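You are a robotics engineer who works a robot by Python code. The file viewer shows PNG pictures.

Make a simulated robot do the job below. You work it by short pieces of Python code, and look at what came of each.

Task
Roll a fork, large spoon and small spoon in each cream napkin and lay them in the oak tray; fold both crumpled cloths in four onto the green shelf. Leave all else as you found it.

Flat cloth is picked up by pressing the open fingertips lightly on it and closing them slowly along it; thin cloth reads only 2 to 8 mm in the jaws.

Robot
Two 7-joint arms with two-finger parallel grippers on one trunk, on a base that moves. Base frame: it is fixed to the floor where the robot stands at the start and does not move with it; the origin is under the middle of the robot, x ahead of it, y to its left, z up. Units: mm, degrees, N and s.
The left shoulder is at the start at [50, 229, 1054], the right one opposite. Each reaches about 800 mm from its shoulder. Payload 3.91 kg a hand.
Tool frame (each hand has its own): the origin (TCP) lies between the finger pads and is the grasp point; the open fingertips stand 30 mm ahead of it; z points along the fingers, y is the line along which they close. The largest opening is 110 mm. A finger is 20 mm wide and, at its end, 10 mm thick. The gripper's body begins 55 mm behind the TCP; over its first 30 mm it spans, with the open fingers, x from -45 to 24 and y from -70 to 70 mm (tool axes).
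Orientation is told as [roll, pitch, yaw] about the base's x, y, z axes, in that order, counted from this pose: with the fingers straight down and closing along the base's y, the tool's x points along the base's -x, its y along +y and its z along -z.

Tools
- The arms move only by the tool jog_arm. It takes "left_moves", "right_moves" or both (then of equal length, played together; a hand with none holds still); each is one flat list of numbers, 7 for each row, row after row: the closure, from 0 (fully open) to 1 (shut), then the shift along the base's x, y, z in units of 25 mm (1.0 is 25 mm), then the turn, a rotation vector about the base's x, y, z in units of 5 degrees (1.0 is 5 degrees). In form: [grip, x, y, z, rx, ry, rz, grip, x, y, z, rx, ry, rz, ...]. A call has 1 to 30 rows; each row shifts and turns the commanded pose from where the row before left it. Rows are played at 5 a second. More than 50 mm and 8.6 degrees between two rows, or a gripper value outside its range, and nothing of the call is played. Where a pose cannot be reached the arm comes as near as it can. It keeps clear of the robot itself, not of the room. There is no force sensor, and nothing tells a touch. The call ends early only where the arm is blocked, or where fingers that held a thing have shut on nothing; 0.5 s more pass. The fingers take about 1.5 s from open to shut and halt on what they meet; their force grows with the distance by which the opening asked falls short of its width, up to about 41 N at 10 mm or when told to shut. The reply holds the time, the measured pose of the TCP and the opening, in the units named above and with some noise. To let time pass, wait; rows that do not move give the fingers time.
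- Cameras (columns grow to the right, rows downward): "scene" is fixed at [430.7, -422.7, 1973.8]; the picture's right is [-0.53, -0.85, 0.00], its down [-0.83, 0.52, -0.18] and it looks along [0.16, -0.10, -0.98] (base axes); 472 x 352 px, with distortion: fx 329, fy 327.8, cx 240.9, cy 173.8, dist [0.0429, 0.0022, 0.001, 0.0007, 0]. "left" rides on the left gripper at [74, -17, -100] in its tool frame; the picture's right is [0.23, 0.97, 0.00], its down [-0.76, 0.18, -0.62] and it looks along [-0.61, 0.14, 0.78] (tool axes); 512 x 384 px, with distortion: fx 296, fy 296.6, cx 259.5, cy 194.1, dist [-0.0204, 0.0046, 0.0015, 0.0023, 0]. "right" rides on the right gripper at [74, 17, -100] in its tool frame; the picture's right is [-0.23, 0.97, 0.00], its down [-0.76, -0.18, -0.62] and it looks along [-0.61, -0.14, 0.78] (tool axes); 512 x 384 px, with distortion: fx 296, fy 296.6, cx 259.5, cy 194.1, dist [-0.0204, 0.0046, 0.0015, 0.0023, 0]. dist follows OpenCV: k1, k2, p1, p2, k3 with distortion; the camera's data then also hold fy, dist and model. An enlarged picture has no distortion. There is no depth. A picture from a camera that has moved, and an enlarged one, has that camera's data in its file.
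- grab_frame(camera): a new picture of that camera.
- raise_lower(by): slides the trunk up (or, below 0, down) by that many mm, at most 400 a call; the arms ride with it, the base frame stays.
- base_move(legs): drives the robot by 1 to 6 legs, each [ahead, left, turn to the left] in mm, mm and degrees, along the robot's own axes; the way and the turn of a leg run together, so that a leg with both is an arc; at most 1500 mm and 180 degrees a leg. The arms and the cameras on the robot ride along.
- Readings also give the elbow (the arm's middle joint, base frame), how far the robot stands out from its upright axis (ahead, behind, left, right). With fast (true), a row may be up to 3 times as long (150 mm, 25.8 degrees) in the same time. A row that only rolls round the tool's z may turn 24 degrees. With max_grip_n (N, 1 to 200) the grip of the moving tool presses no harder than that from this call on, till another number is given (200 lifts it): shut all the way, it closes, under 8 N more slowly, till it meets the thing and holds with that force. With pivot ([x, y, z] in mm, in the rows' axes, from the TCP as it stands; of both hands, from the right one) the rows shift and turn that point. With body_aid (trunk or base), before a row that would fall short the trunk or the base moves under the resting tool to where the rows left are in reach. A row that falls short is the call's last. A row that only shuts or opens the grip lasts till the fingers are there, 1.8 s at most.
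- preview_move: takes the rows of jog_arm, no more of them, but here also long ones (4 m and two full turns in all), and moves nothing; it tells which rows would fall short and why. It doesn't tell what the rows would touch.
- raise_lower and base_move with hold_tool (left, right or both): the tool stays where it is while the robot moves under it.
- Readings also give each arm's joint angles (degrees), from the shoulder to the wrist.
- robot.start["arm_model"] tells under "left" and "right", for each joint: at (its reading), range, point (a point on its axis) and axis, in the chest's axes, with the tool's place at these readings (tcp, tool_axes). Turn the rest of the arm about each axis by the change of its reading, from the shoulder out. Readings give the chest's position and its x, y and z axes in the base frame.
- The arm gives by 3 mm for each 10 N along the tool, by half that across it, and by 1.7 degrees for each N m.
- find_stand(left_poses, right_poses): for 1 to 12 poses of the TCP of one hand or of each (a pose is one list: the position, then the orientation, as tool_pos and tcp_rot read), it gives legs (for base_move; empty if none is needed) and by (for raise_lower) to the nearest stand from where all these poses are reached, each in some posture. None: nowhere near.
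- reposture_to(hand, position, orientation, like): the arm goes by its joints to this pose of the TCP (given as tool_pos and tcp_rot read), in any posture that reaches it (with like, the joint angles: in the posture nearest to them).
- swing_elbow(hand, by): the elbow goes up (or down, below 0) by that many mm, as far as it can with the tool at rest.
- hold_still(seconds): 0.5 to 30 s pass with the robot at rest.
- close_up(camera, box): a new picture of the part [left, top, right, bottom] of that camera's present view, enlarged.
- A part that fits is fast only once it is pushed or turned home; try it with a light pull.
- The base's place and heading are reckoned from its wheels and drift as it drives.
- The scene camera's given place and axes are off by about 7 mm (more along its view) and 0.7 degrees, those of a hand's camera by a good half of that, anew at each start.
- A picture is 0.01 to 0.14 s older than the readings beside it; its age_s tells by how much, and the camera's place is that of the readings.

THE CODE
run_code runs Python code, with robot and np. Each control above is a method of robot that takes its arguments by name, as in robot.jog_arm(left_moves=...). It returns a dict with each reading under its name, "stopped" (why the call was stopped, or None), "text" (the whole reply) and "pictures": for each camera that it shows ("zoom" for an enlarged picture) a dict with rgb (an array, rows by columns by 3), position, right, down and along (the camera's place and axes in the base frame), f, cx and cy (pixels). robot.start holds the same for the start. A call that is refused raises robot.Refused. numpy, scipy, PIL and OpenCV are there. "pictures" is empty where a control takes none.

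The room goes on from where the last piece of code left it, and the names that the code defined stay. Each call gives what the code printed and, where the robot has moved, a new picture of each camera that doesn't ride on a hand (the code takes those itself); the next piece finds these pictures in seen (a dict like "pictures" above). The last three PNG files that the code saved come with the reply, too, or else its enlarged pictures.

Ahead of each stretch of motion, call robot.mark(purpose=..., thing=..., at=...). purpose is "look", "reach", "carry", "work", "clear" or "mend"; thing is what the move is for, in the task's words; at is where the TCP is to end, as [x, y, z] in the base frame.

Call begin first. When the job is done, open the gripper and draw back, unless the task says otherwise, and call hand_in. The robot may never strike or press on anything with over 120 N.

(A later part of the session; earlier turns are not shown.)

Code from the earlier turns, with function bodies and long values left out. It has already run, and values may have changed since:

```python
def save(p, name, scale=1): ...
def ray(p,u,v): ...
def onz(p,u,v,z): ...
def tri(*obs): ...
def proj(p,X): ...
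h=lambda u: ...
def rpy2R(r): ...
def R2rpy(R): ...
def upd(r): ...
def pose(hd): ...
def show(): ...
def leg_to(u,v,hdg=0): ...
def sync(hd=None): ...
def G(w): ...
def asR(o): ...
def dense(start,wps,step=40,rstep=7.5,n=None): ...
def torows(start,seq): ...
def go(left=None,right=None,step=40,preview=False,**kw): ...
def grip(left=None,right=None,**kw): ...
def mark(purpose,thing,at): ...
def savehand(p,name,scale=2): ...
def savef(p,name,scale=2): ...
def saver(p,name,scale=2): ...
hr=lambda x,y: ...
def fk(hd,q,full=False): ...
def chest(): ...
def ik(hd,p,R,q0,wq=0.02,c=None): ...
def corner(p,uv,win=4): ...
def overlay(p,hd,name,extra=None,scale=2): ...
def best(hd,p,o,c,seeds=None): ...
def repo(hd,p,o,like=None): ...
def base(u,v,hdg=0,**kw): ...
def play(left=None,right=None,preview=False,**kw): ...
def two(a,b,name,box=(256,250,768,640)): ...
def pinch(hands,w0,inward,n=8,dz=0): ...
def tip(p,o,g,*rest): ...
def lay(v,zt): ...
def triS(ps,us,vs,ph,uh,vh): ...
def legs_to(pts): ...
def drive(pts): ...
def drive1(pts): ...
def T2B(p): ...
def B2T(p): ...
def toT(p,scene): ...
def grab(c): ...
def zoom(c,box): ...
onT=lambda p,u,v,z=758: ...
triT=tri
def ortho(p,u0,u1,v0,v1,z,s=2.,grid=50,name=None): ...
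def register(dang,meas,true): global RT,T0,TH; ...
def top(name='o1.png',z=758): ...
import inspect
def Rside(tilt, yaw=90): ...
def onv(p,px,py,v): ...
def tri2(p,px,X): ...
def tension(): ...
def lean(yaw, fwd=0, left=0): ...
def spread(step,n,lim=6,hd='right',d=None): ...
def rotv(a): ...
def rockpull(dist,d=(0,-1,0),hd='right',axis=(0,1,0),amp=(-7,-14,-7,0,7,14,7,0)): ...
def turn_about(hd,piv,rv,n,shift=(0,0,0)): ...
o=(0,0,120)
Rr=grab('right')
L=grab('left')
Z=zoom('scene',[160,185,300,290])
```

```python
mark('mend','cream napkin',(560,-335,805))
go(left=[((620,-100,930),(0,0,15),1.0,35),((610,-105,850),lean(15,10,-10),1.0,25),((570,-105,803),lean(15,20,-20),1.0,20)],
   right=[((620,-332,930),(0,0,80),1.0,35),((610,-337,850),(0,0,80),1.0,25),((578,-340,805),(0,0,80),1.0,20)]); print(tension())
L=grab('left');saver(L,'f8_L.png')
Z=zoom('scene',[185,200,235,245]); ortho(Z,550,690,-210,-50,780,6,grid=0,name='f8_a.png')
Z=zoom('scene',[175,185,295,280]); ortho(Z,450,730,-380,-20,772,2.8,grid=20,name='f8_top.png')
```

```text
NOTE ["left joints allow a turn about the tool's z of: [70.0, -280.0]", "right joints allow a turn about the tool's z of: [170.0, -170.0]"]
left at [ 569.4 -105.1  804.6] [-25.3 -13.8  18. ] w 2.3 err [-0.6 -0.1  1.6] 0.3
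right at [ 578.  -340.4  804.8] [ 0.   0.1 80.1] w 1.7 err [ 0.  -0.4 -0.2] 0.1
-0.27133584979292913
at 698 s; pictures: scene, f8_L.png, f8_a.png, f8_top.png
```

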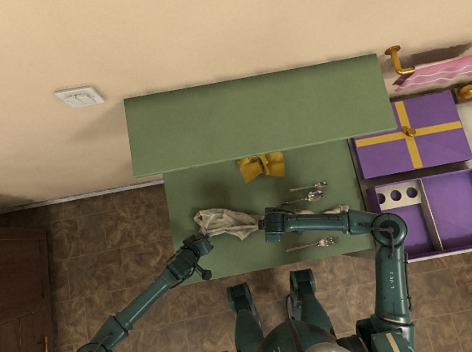

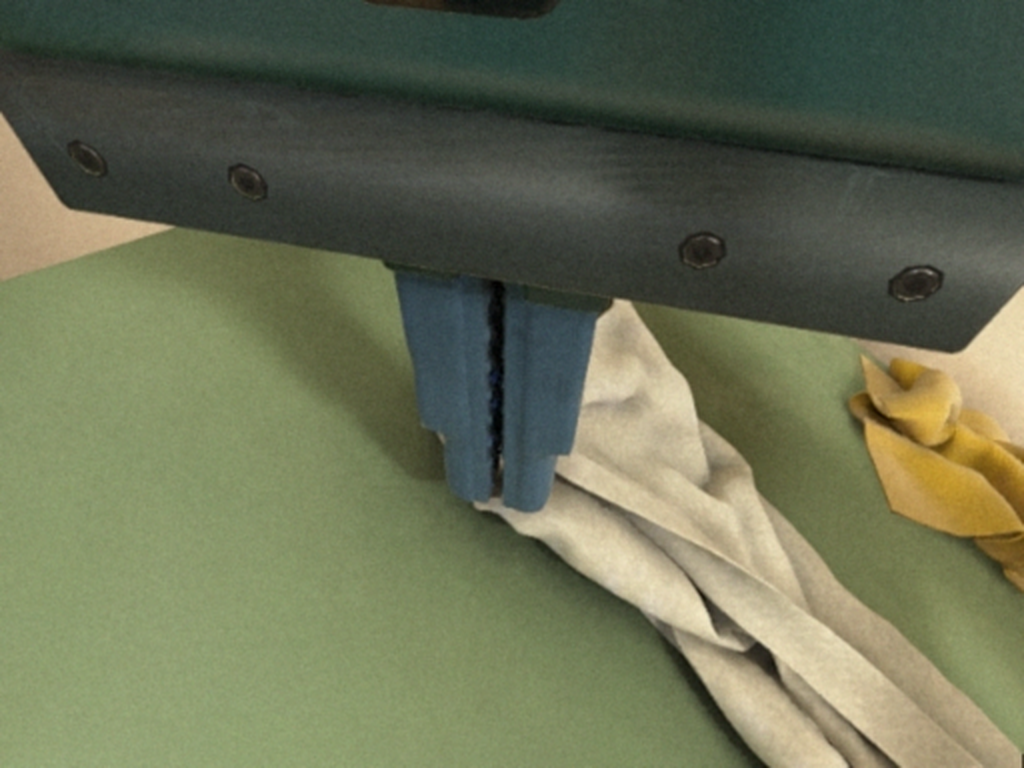

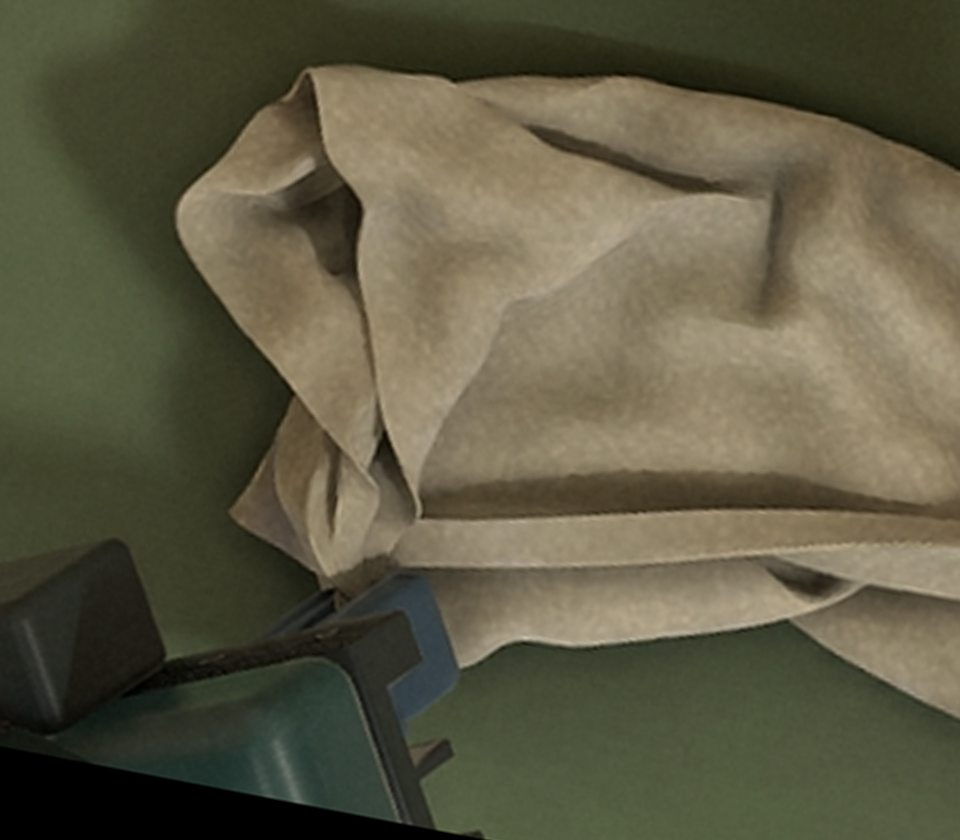

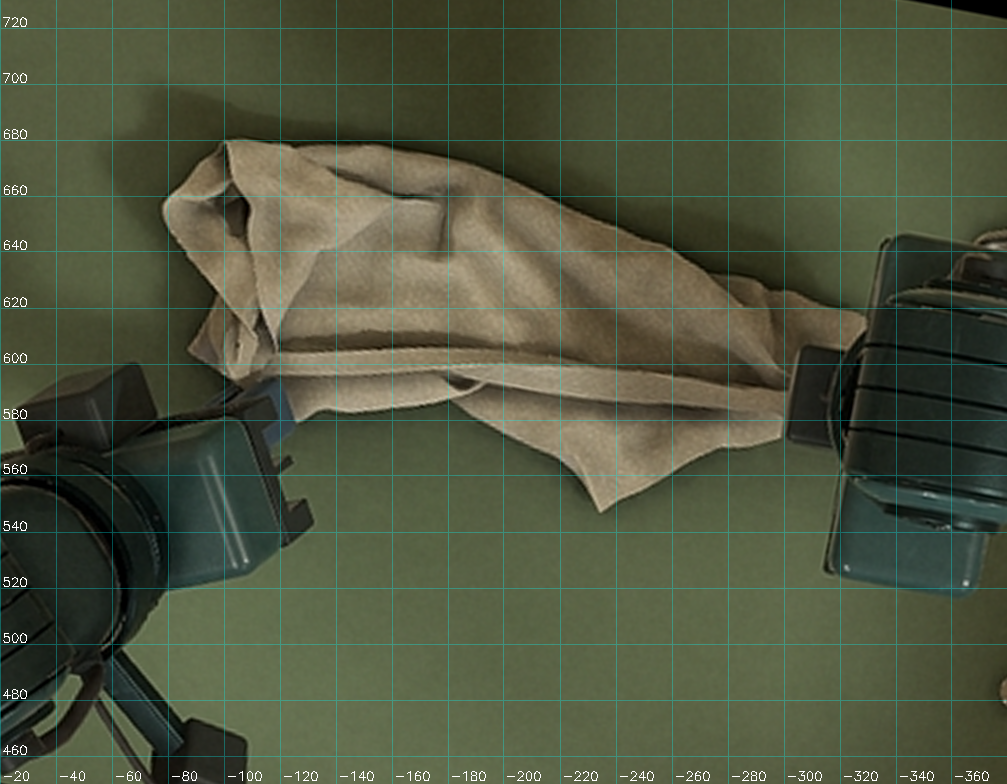

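```python
mark('mend','cream napkin',(590,-230,1170))
go(left=[((570,-105,804),lean(15,20,-20),G(30),1),((540,-60,860),lean(15,15,-15),G(36),25),((500,10,900),lean(0,25,-35),G(36),25)],
   right=[((578,-339,806),(0,0,80),1.0,0.25),((585,-290,930),(0,0,80),1.0,35),((590,-230,1060),(0,0,80),1.0,35),((585,-230,1165),(0,0,80),1.0,30)])
Rr=grab('right');saver(Rr,'f9_R.png');L=grab('left');saver(L,'f9_L.png')
```

```text
NOTE ["left joints allow a turn about the tool's z of: [0.0, -340.0]", "right joints allow a turn about the tool's z of: [200.0, -150.0]"]
left at [499.7  10.6 900.7] [-37.6 -23.5   8.1] w 36.3 err [-0.3  0.6  0.7] 0.4
right at [ 584.7 -230.2 1164.8] [ 0.2  0.1 80.1] w 1.7 err [-0.3 -0.2 -0.2] 0.2
at 704 s; pictures: scene, f9_R.png, f9_L.png
```

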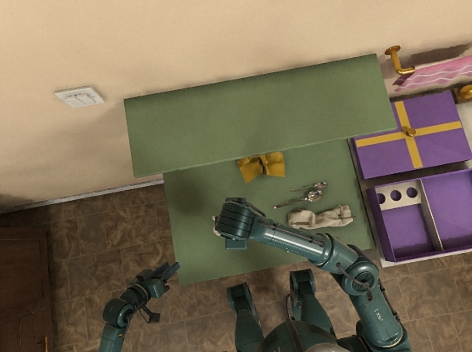

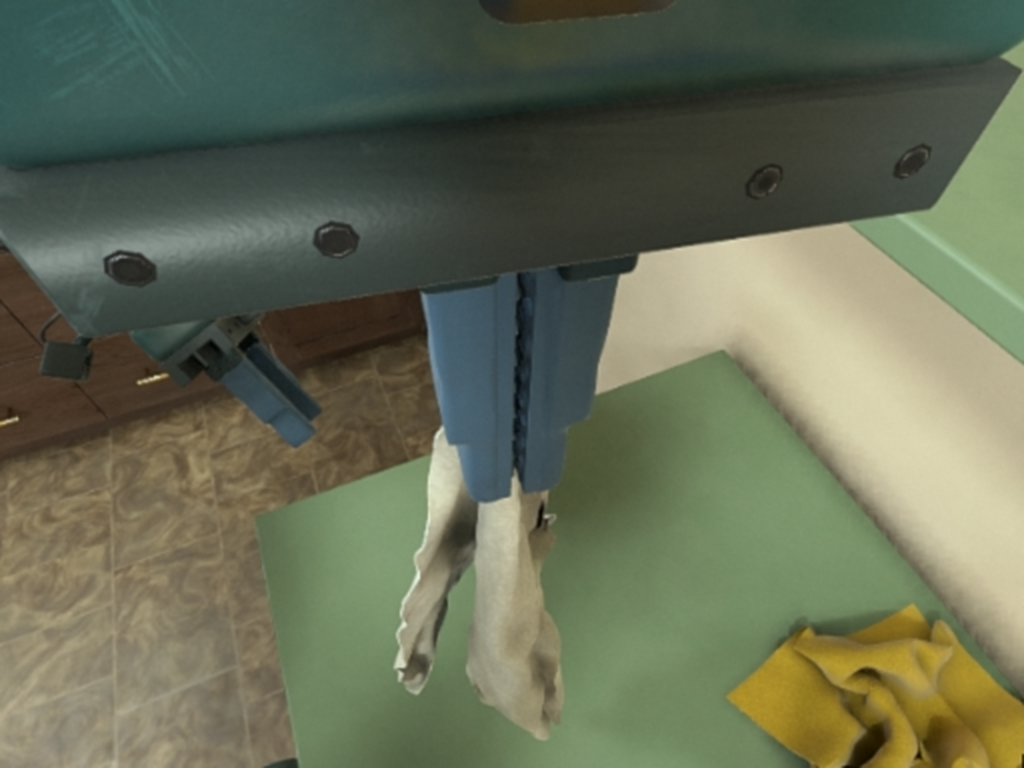

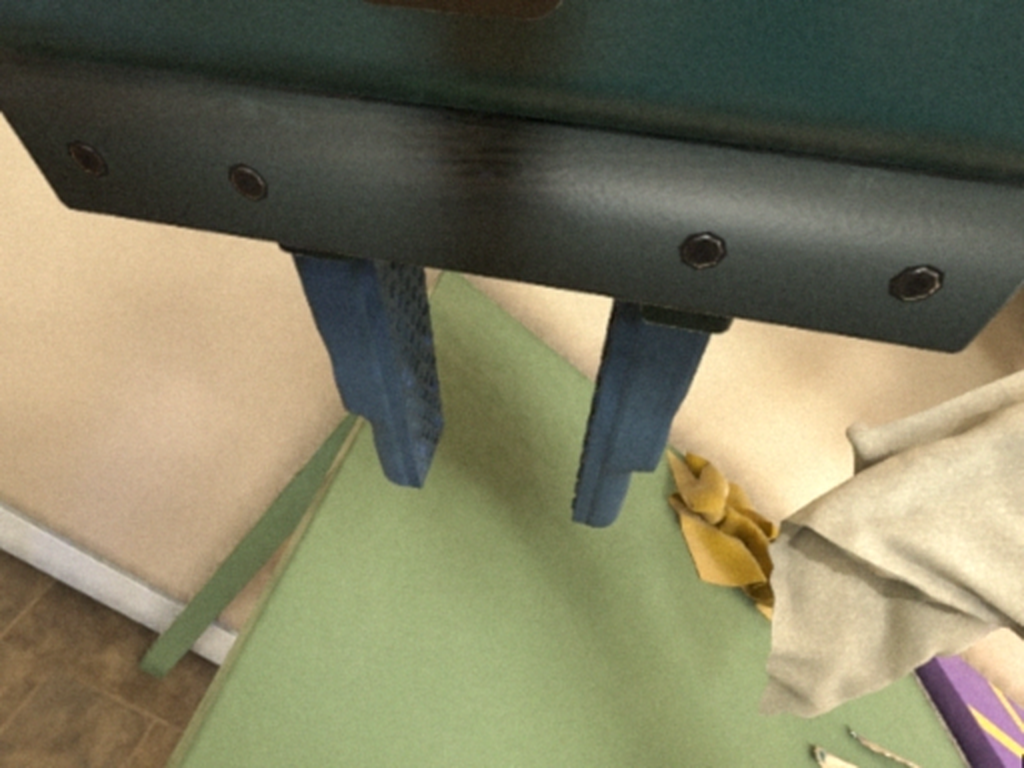

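```python
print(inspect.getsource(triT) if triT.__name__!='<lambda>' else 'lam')
def tri(p,a,q,b):
    c1=np.array(p['position']); d1=onT(p,*a,0)-c1; c2=np.array(q['position']); d2=onT(q,*b,0)-c2
    t=np.linalg.lstsq(np.stack([d1,-d2],1),c2-c1,rcond=None)[0]; A=c1+t[0]*d1; B=c2+t[1]*d2
    return ((A+B)/2).round(),round(np.linalg.norm(A-B),1)
for a in ((762,712),(782,522),(850,432),(810,716)):
    print(a,[tri(L,hr(*a),Rr,hr(*b)) for b in ((415,692),(543,739),(470,670),(550,520))])
zl=zoom('left',[0,0,160,220]); saver(zl,'g1_L.png',2)
zr=zoom('right',[190,0,350,190]); saver(zr,'g1_R.png',2)
```

```text
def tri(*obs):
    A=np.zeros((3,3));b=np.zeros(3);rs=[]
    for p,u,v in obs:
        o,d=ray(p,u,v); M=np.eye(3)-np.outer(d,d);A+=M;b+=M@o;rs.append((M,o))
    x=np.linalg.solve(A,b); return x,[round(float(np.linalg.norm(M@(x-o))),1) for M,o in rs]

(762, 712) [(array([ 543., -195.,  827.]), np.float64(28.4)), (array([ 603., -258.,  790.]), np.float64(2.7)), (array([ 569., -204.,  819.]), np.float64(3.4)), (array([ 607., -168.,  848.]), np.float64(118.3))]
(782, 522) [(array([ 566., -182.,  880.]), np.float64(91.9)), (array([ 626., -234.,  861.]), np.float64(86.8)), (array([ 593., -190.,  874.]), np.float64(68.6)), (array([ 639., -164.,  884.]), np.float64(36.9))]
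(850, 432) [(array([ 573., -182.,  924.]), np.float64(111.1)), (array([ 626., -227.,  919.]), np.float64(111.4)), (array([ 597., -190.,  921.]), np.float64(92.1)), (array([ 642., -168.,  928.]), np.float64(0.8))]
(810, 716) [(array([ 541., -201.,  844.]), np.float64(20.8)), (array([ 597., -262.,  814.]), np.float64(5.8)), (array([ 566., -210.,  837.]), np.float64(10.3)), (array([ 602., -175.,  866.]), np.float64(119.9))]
at 707 s; pictures: g1_L.png, g1_R.png
```

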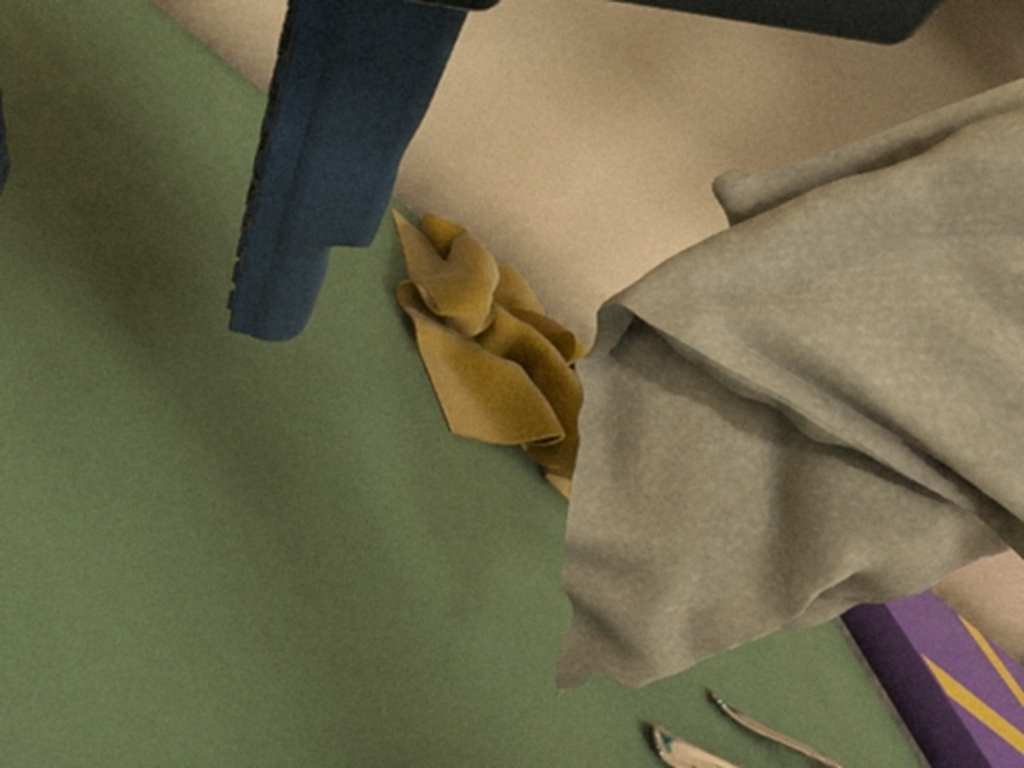

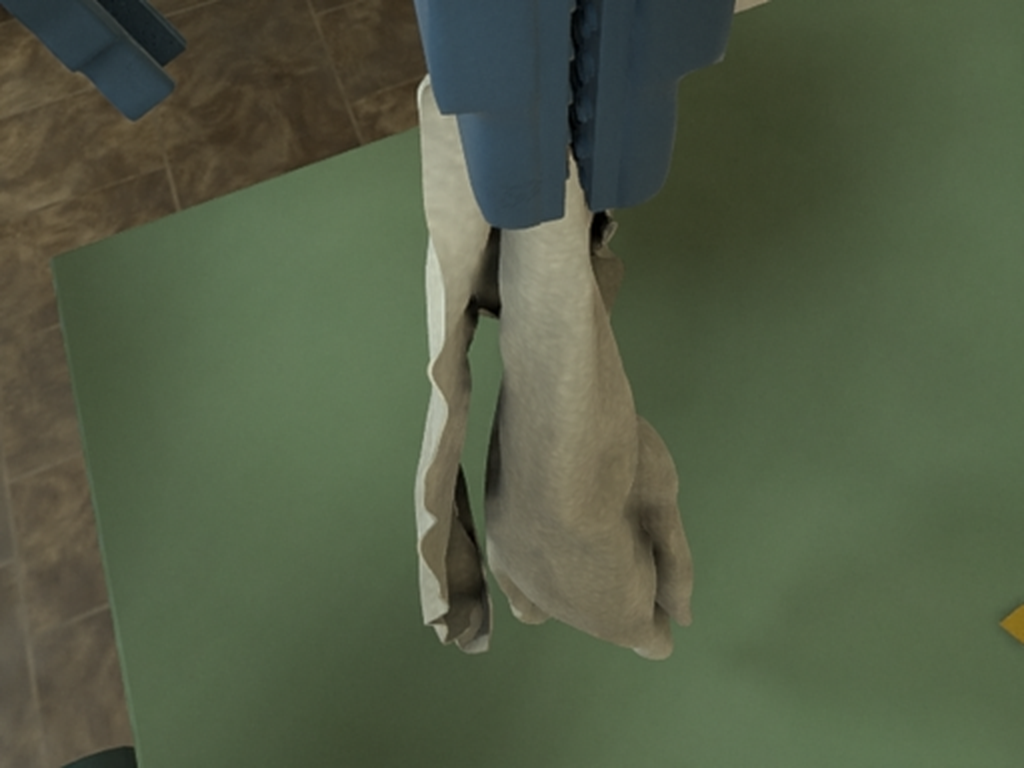

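```python
o=(0,0,80)
mark('mend','cream napkin',(455,-300,830))
go(right=[tip((635,-150,1110),lean(80,12,18),1.0,30),tip((635,-150,1060),lean(80,12,18),1.0,25),tip((545,-215,950),lean(70,5,10),1.0,30),tip((470,-280,850),lean(50,0,5),1.0,30),tip((445,-305,800),lean(40,0,5),1.0,25)],
   left=[((500,0,910),lean(0,10,-10),G(36),25)])
L=grab('left');saver(L,'g2_L.png')
Z=zoom('scene',[175,185,295,290]); ortho(Z,420,730,-360,0,768,2.8,grid=20,name='g2_top.png')
```

```text
NOTE ["left joints allow a turn about the tool's z of: [30.0, -310.0]", "right joints allow a turn about the tool's z of: [150.0, -230.0]"]
left at [500.8  -0.  911.9] [-9.9 -9.8  0.8] w 36.3 err [ 0.8 -0.   1.9] 0.3
right at [ 444.7 -307.8  829.5] [ 4.2 -3.2 40. ] w 1.7 err [-0.3 -0.2 -0.4] 0.4
at 712 s; pictures: scene, g2_L.png, g2_top.png
```

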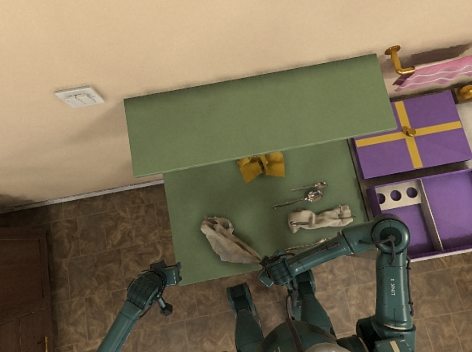

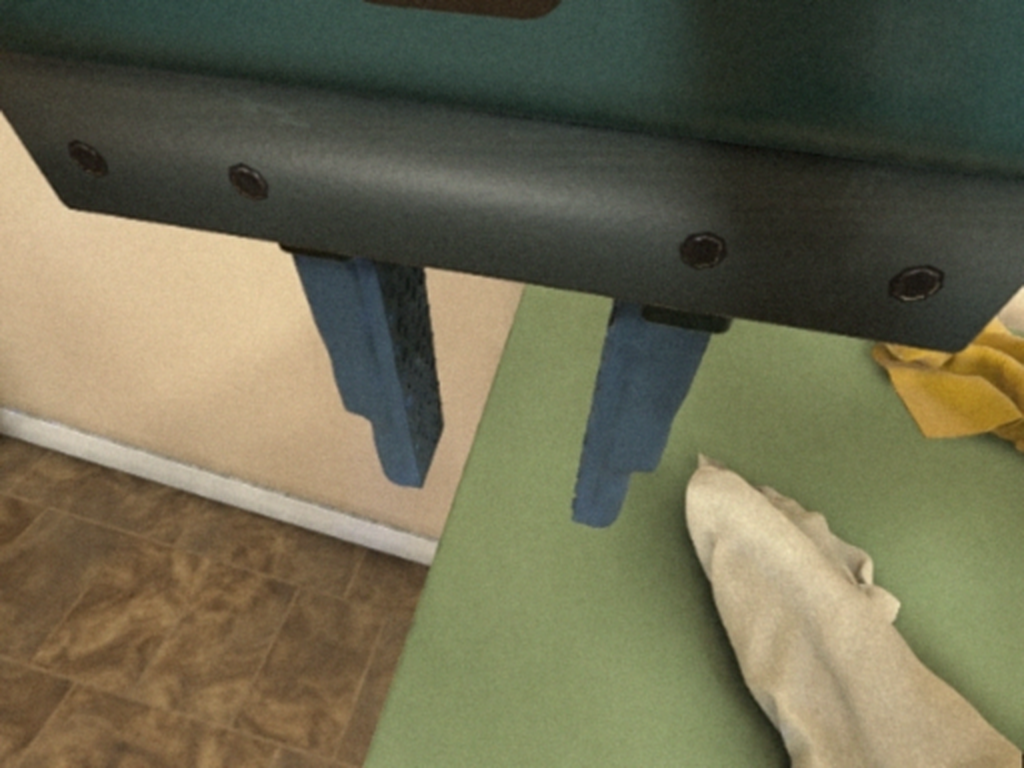

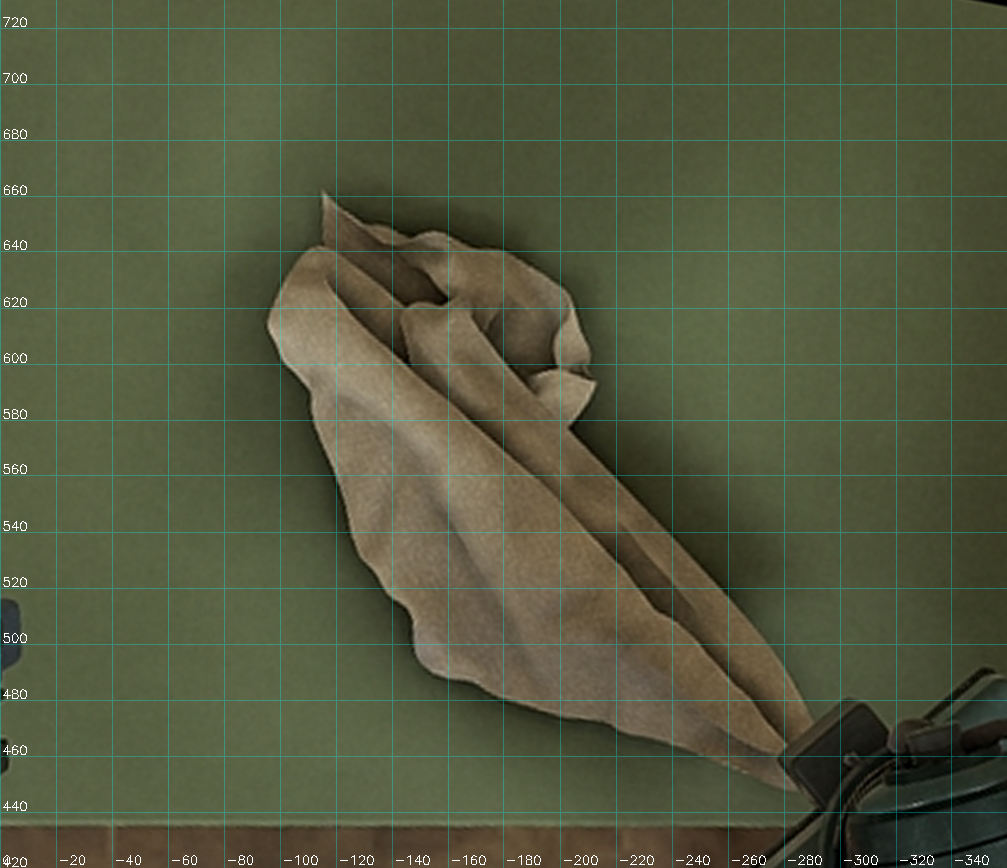

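```python
Z=zoom('scene',[195,205,245,250]); ortho(Z,545,680,-235,-80,768,6.5,grid=0,name='g3_a.png')
zl=zoom('left',[30,0,190,170]); saver(zl,'g3_L.png',2)
Rr=grab('right');saver(Rr,'g3_R.png')
```

```text
at 712 s; pictures: g3_a.png, g3_L.png, g3_R.png
```

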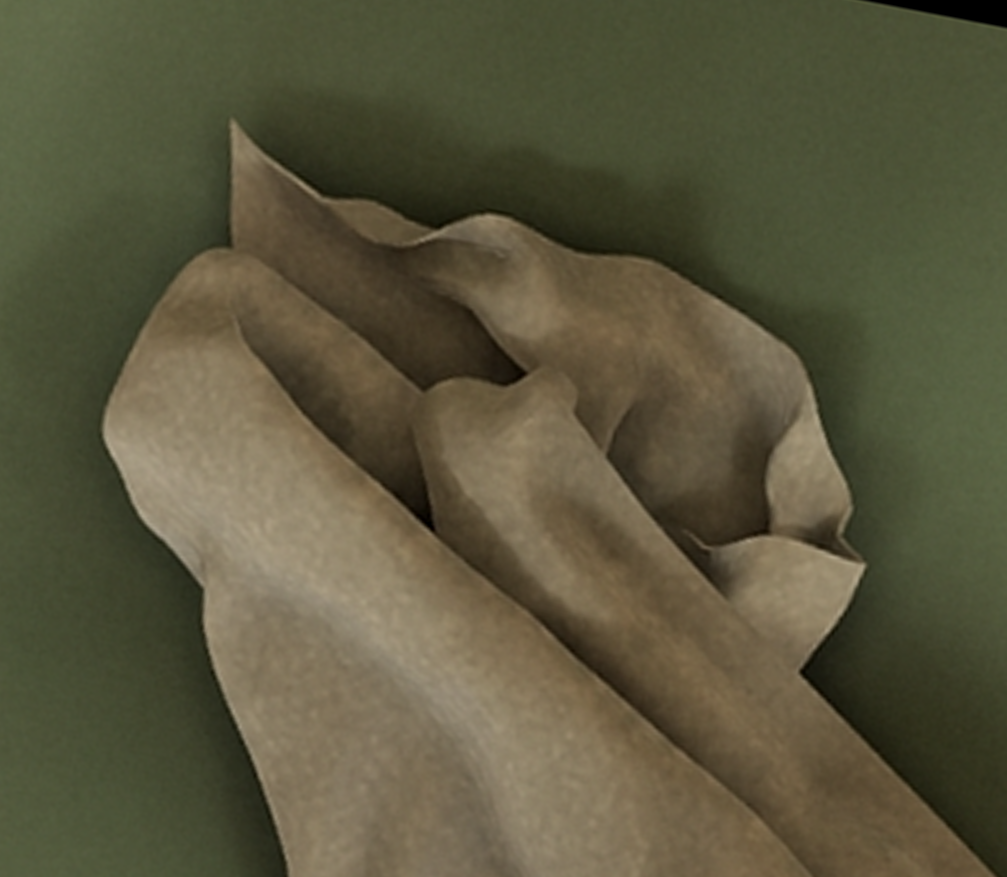

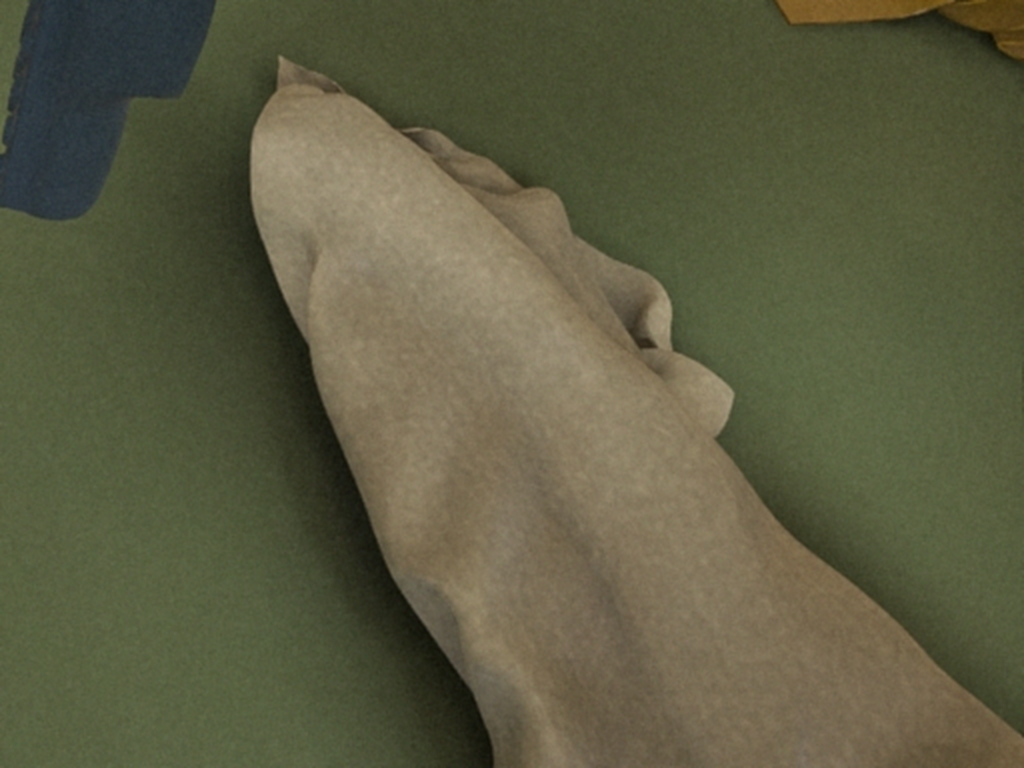

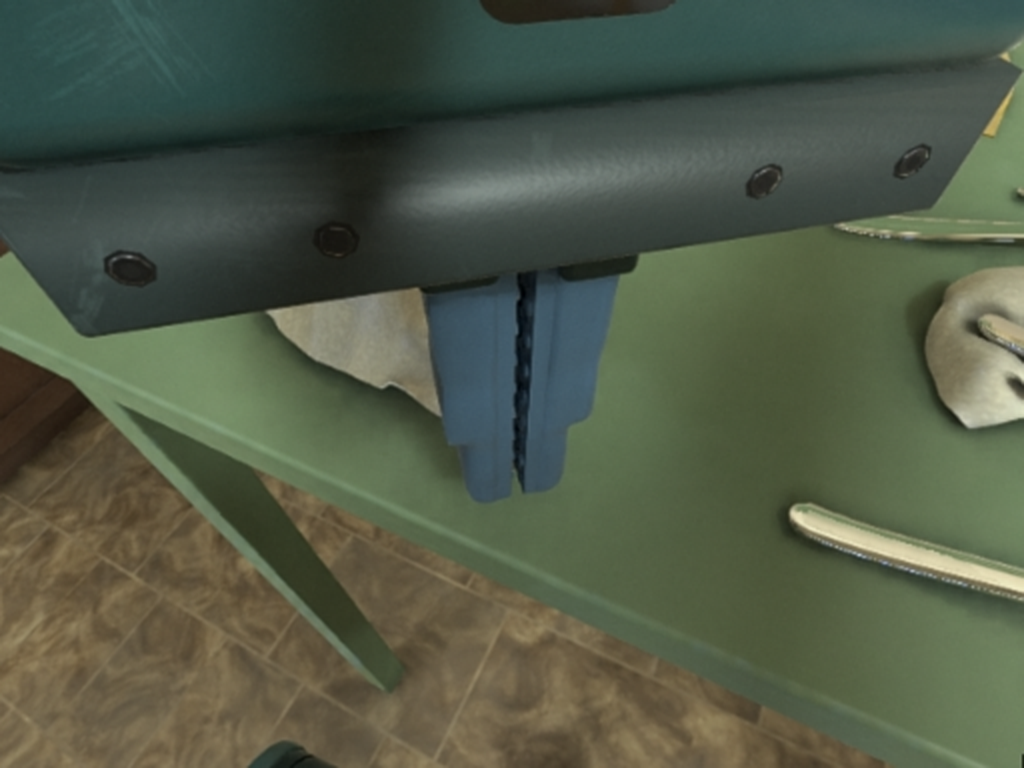

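```python
print(tri2(zl,hr(279,55),(661.7,-115.7,768)), onT(zl,*hr(279,55),762))
o=(0,0,23)
mark('mend','cream napkin',(650,-114,789))
go(left=[((635,-105,850),o,G(32),35),((651,-114,815),o,G(32),20),((651,-114,802),o,G(32),10)])
L=grab('left');saver(L,'g4_L.png')
```

```text
(array([ 661.1, -117. ,  757.4]), np.float64(2.7)) [ 656.4 -114.8  762. ]
NOTE ["left joints allow a turn about the tool's z of: [60.0, -290.0]"]
left at [ 650.9 -113.5  803.6] [-0.2  0.  23. ] w 33.3 err [-0.1  0.5  1.6] 0.2
at 714 s; pictures: scene, g4_L.png
```

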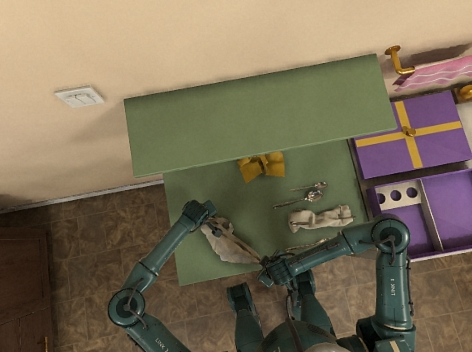

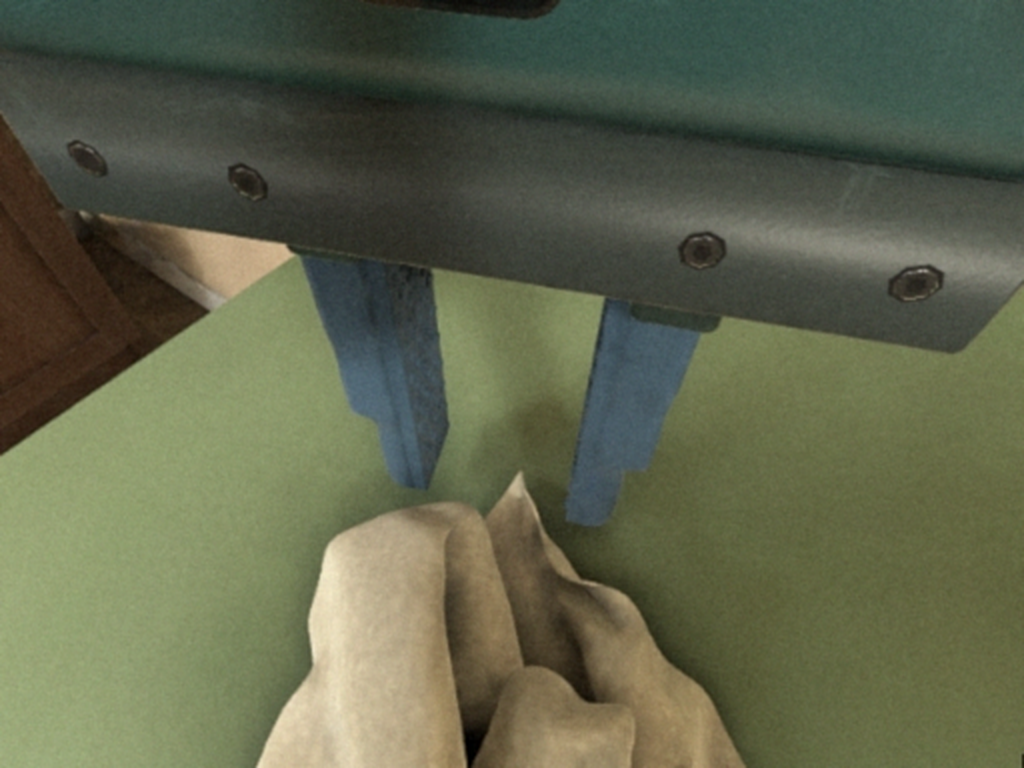

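```python
print(onT(L,*hr(520,473),761),onT(L,*hr(470,505),780))
o=(0,0,23)
go(left=[((651,-114,787.5),o,G(30),8)])
pinch(['left'],30,{},n=5)
go(left=[((650,-105,850),o,1.0,20),((620,-70,930),o,1.0,30),((590,-50,1000),o,1.0,30)],right=[((470,-290,870),(0,0,40),1.0,20),((540,-280,940),(0,0,40),1.0,30),((590,-275,1000),(0,0,40),1.0,30)],max_grip_n=40)
print(tension())
spread(15,8,2.5)
Rr=grab('right');saver(Rr,'g5_R.png');L=grab('left');saver(L,'g5_L.png')
Z=zoom('scene',[160,185,310,290]);save(Z,'g5_Z.png',2)
```

```text
[ 658.8 -113.3  761. ] [ 636.2 -114.7  780. ]
NOTE ["left joints allow a turn about the tool's z of: [60.0, -290.0]"]
left at [ 651.3 -113.4  789. ] [-0.1  0.  23. ] w 30.4 err [0.3 0.6 1.5] 0.1
NOTE ["left joints allow a turn about the tool's z of: [60.0, -290.0]"]
left at [ 651.3 -113.5  788.9] [-0.2  0.  23. ] w 1.7 err [0.3 0.5 1.4] 0.2
NOTE ["left joints allow a turn about the tool's z of: [60.0, -290.0]", "right joints allow a turn about the tool's z of: [160.0, -210.0]"]
left at [ 590.4  -49.7 1001.9] [-0.3  0.2 23. ] w 1.7 err [0.4 0.3 1.9] 0.4
right at [ 589.6 -275.3  999.9] [ 0.2  0.2 40.3] w 1.7 err [-0.4 -0.3 -0.1] 0.4
-0.5917180806735648
sep 241.0 tension mm -0.9 w 1.7 1.7
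sep 255.0 tension mm -0.3 w 1.7 1.7
sep 270.0 tension mm -0.2 w 1.7 1.7
sep 285.0 tension mm -0.3 w 1.7 1.7
sep 300.0 tension mm -0.4 w 1.7 1.7
sep 315.0 tension mm -0.3 w 1.7 1.7
sep 329.0 tension mm 0.7 w 1.7 1.7
sep 345.0 tension mm -0.0 w 1.7 1.7
at 738 s; pictures: scene, g5_R.png, g5_L.png, g5_Z.png
```

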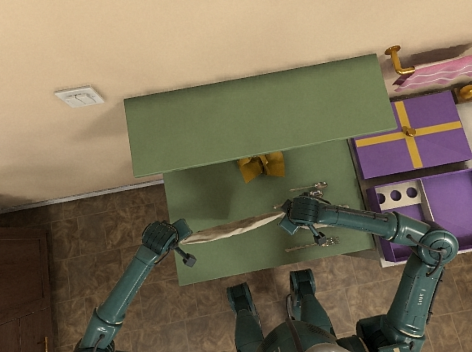

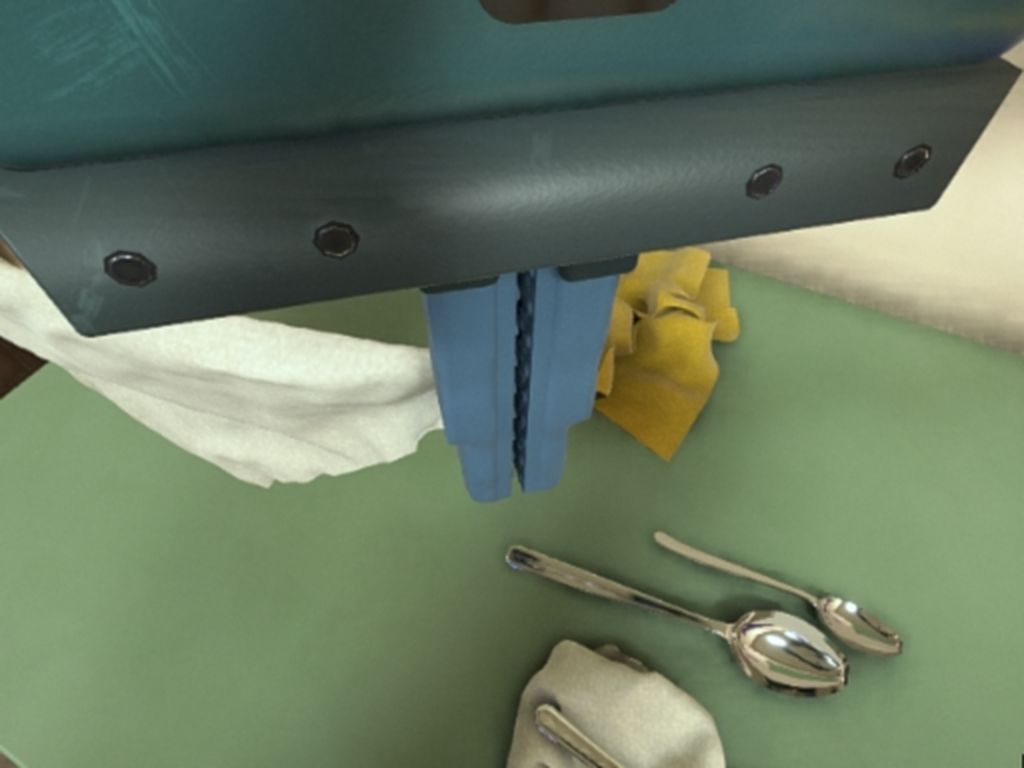

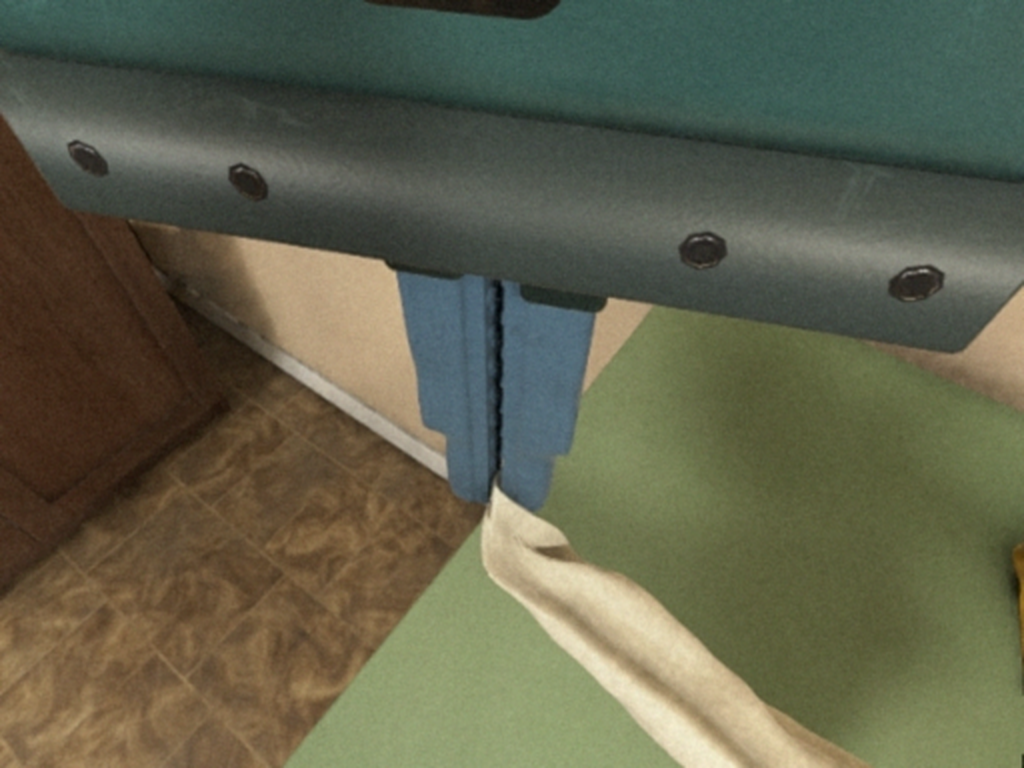

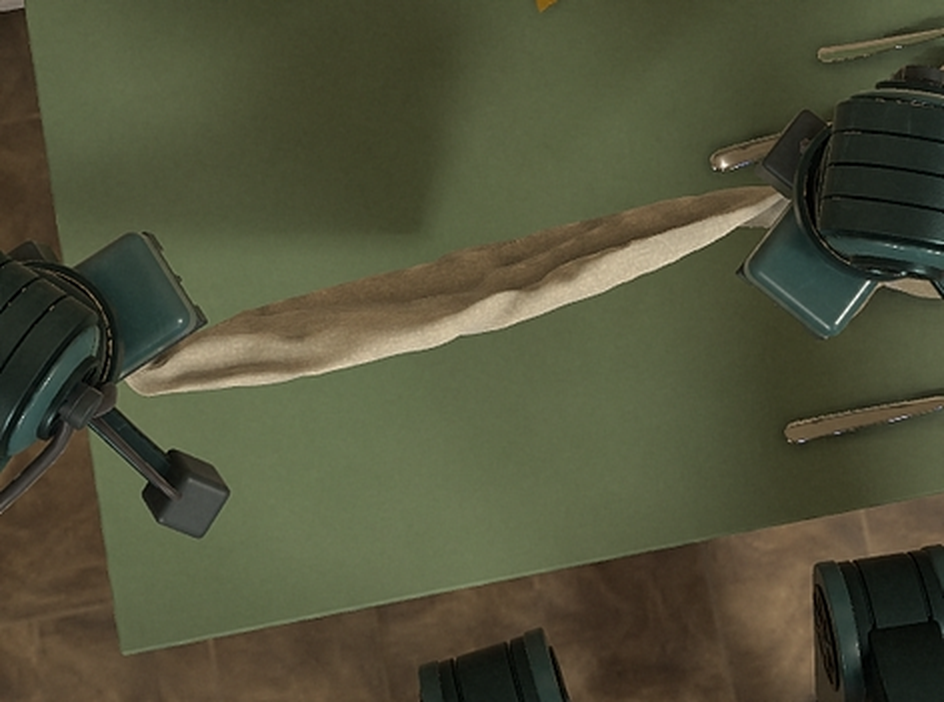

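```python
mark('mend','cream napkin',(515,-345,800))
go(left=[((660,-15,985),(0,0,20),1.0,30),((660,-10,945),(0,0,20),1.0,20),((580,-10,870),(0,0,15),1.0,25),((510,-10,805),(0,0,10),1.0,20)],
   right=[((660,-358,985),(0,0,40),1.0,30),((660,-352,945),(0,0,40),1.0,20),((580,-352,870),(0,0,40),1.0,25),((510,-352,803),(0,0,40),1.0,20)])
go(right=[((510,-352,803),(0,0,40),G(25),1),((520,-355,850),(0,0,35),G(30),20),((610,-300,890),(0,0,0),G(36),35)])
Rr=grab('right');saver(Rr,'g6_R.png')
Z=zoom('scene',[175,180,295,280]); ortho(Z,470,750,-380,10,765,2.6,grid=20,name='g6_top.png')
```

```text
NOTE ["left joints allow a turn about the tool's z of: [50.0, -290.0]", "right joints allow a turn about the tool's z of: [120.0, -220.0]"]
left at [509.3  -9.8 806.6] [-0.1  0.  10. ] w 1.7 err [-0.7  0.2  1.6] 0.1
right at [ 509.  -352.   802.5] [ 0.1  0.  40.4] w 1.7 err [-1.  -0.  -0.5] 0.4
NOTE ["right joints allow a turn about the tool's z of: [120.0, -240.0]"]
right at [ 608.3 -299.6  890. ] [ 0.2 -0.1 -0.1] w 36.3 err [-1.7  0.4  0. ] 0.2
at 743 s; pictures: scene, g6_R.png, g6_top.png
```

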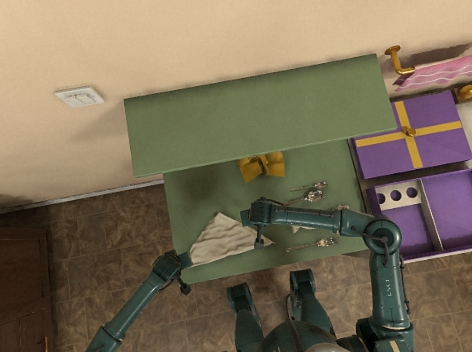

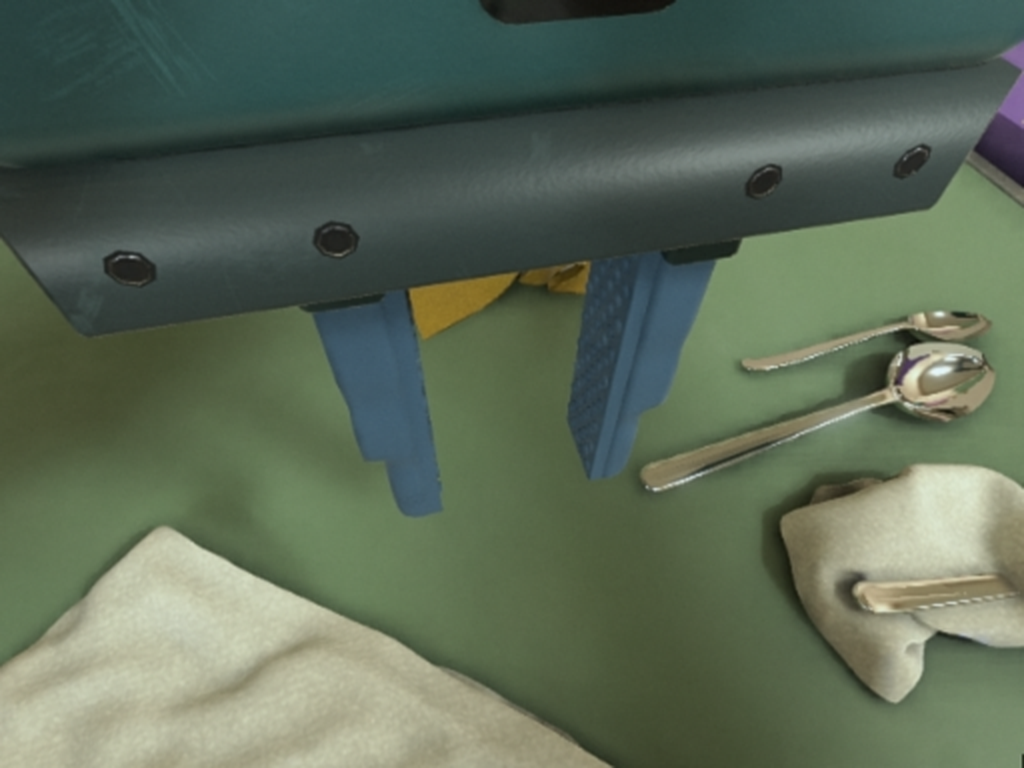

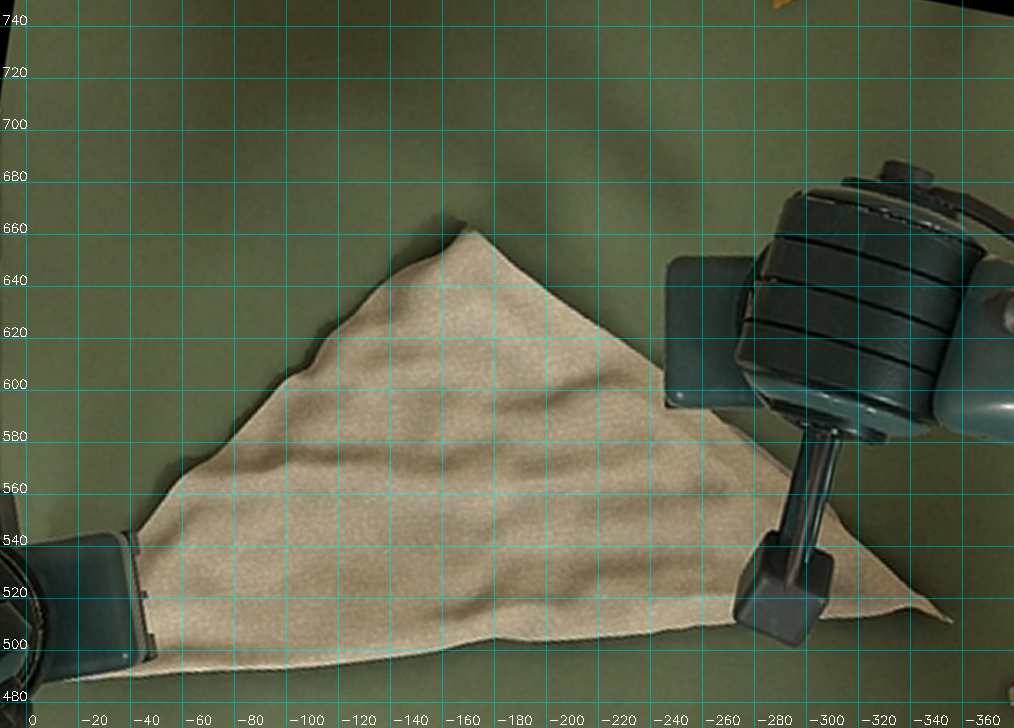

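```python
mark('mend','cream napkin',(672,-190,830))
go(right=[tip((672,-190,800),lean(130,0,20),G(36),30)])
Rr=grab('right');saver(Rr,'g7_R.png')
zr=zoom('right',[170,90,340,220]); saver(zr,'g7_z.png',2)
```

```text
NOTE ["right joints allow a turn about the tool's z of: [250.0, -100.0]"]
right at [ 670.3 -199.9  828.3] [-13.2 -15.1 131.8] w 36.3 err [-1.7  0.3  0.1] 0.1
at 747 s; pictures: scene, g7_R.png, g7_z.png
```

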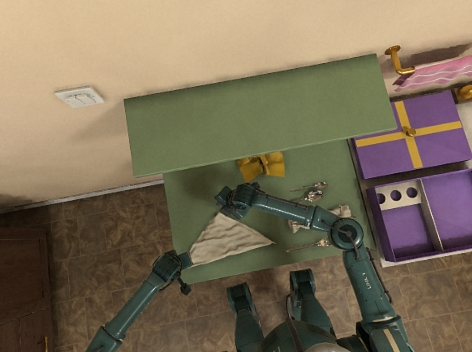

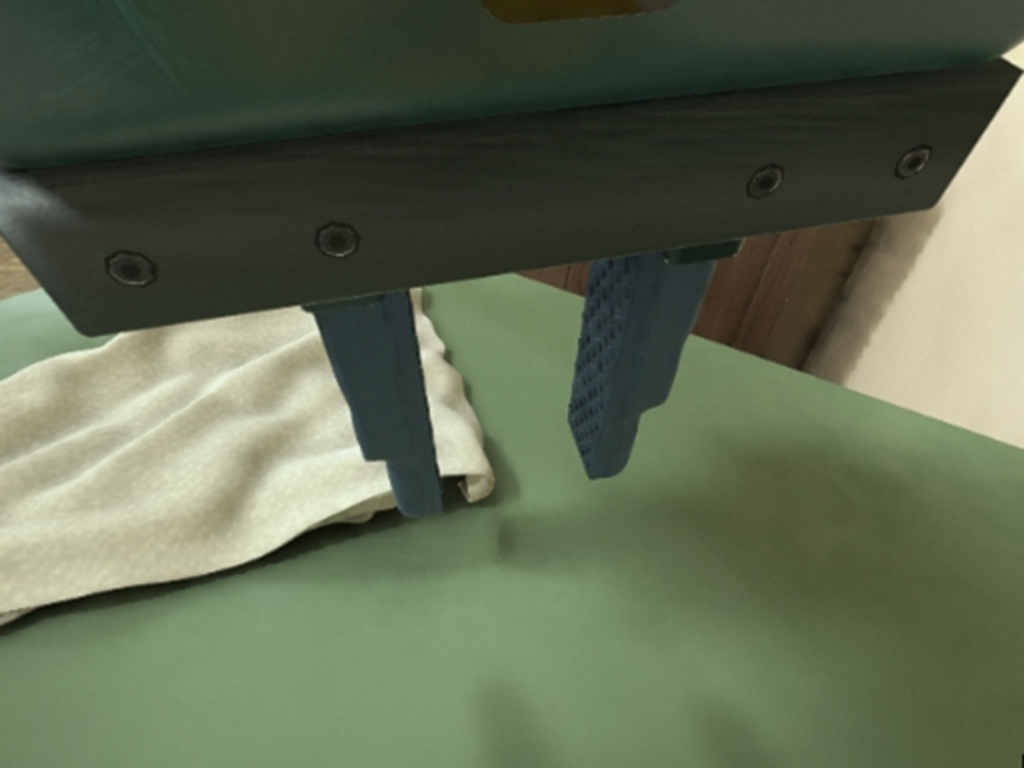

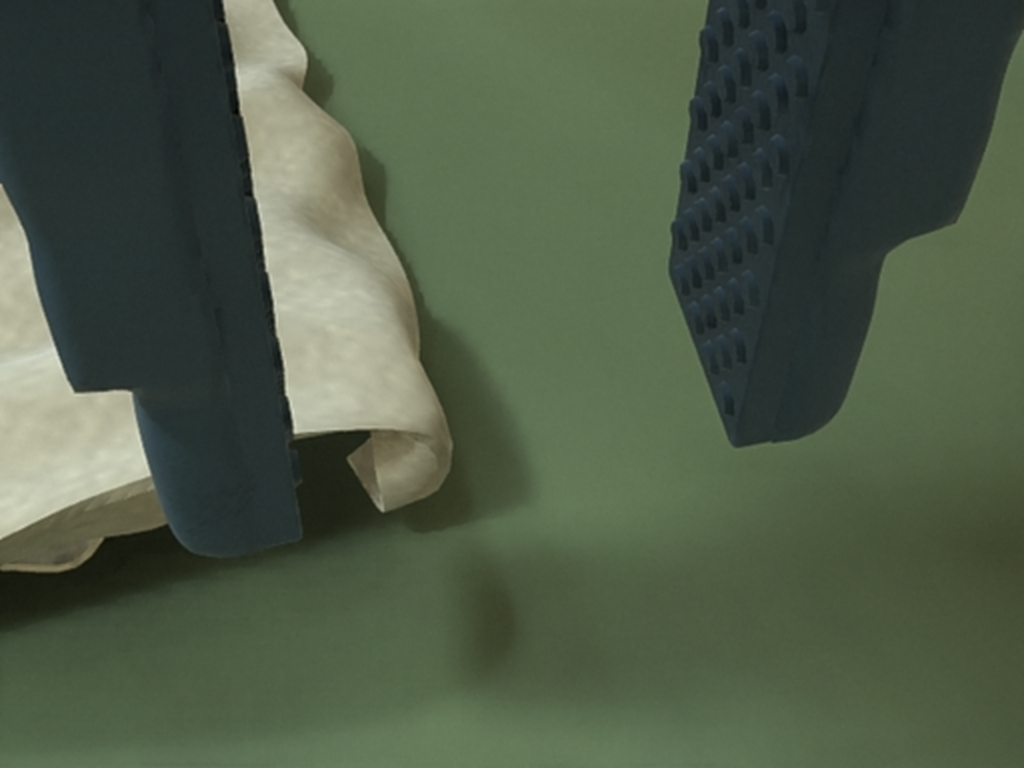

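```python
print(tri2(zr,hr(445,450),(663,-170,765)) if False else '', onT(zr,*hr(385,512),761), onT(zr,*hr(60,570),762),onT(zr,*hr(165,525),762))
Rp=lean(170,15,0)
mark('mend','cream napkin',(650,-170,792))
go(right=[tip((660,-172,790),Rp,G(34),20),tip((657,-170,775),Rp,G(34),10),tip((657,-170,762),Rp,G(34),8)])
Rr=grab('right');saver(Rr,'g8_R0.png')
pinch(['right'],34,{},n=5)
Rr=grab('right');saver(Rr,'g8_R.png')
```

```text
[ 655.3 -170.   761. ] [ 632.  -196.7  762. ] [ 637.2 -185.7  762. ]
NOTE ["right joints allow a turn about the tool's z of: [260.0, -70.0]"]
right at [ 647.7 -170.1  795. ] [ -2.6  14.9 169.6] w 33.3 err [-1.5 -0.1  4. ] 0.2
NOTE ["right joints allow a turn about the tool's z of: [260.0, -70.0]"]
right at [ 648.  -170.2  793.9] [ -2.8  15.1 169.5] w 2.3 err [-1.3 -0.2  2.9] 0.4
at 753 s; pictures: scene, g8_R0.png, g8_R.png
```

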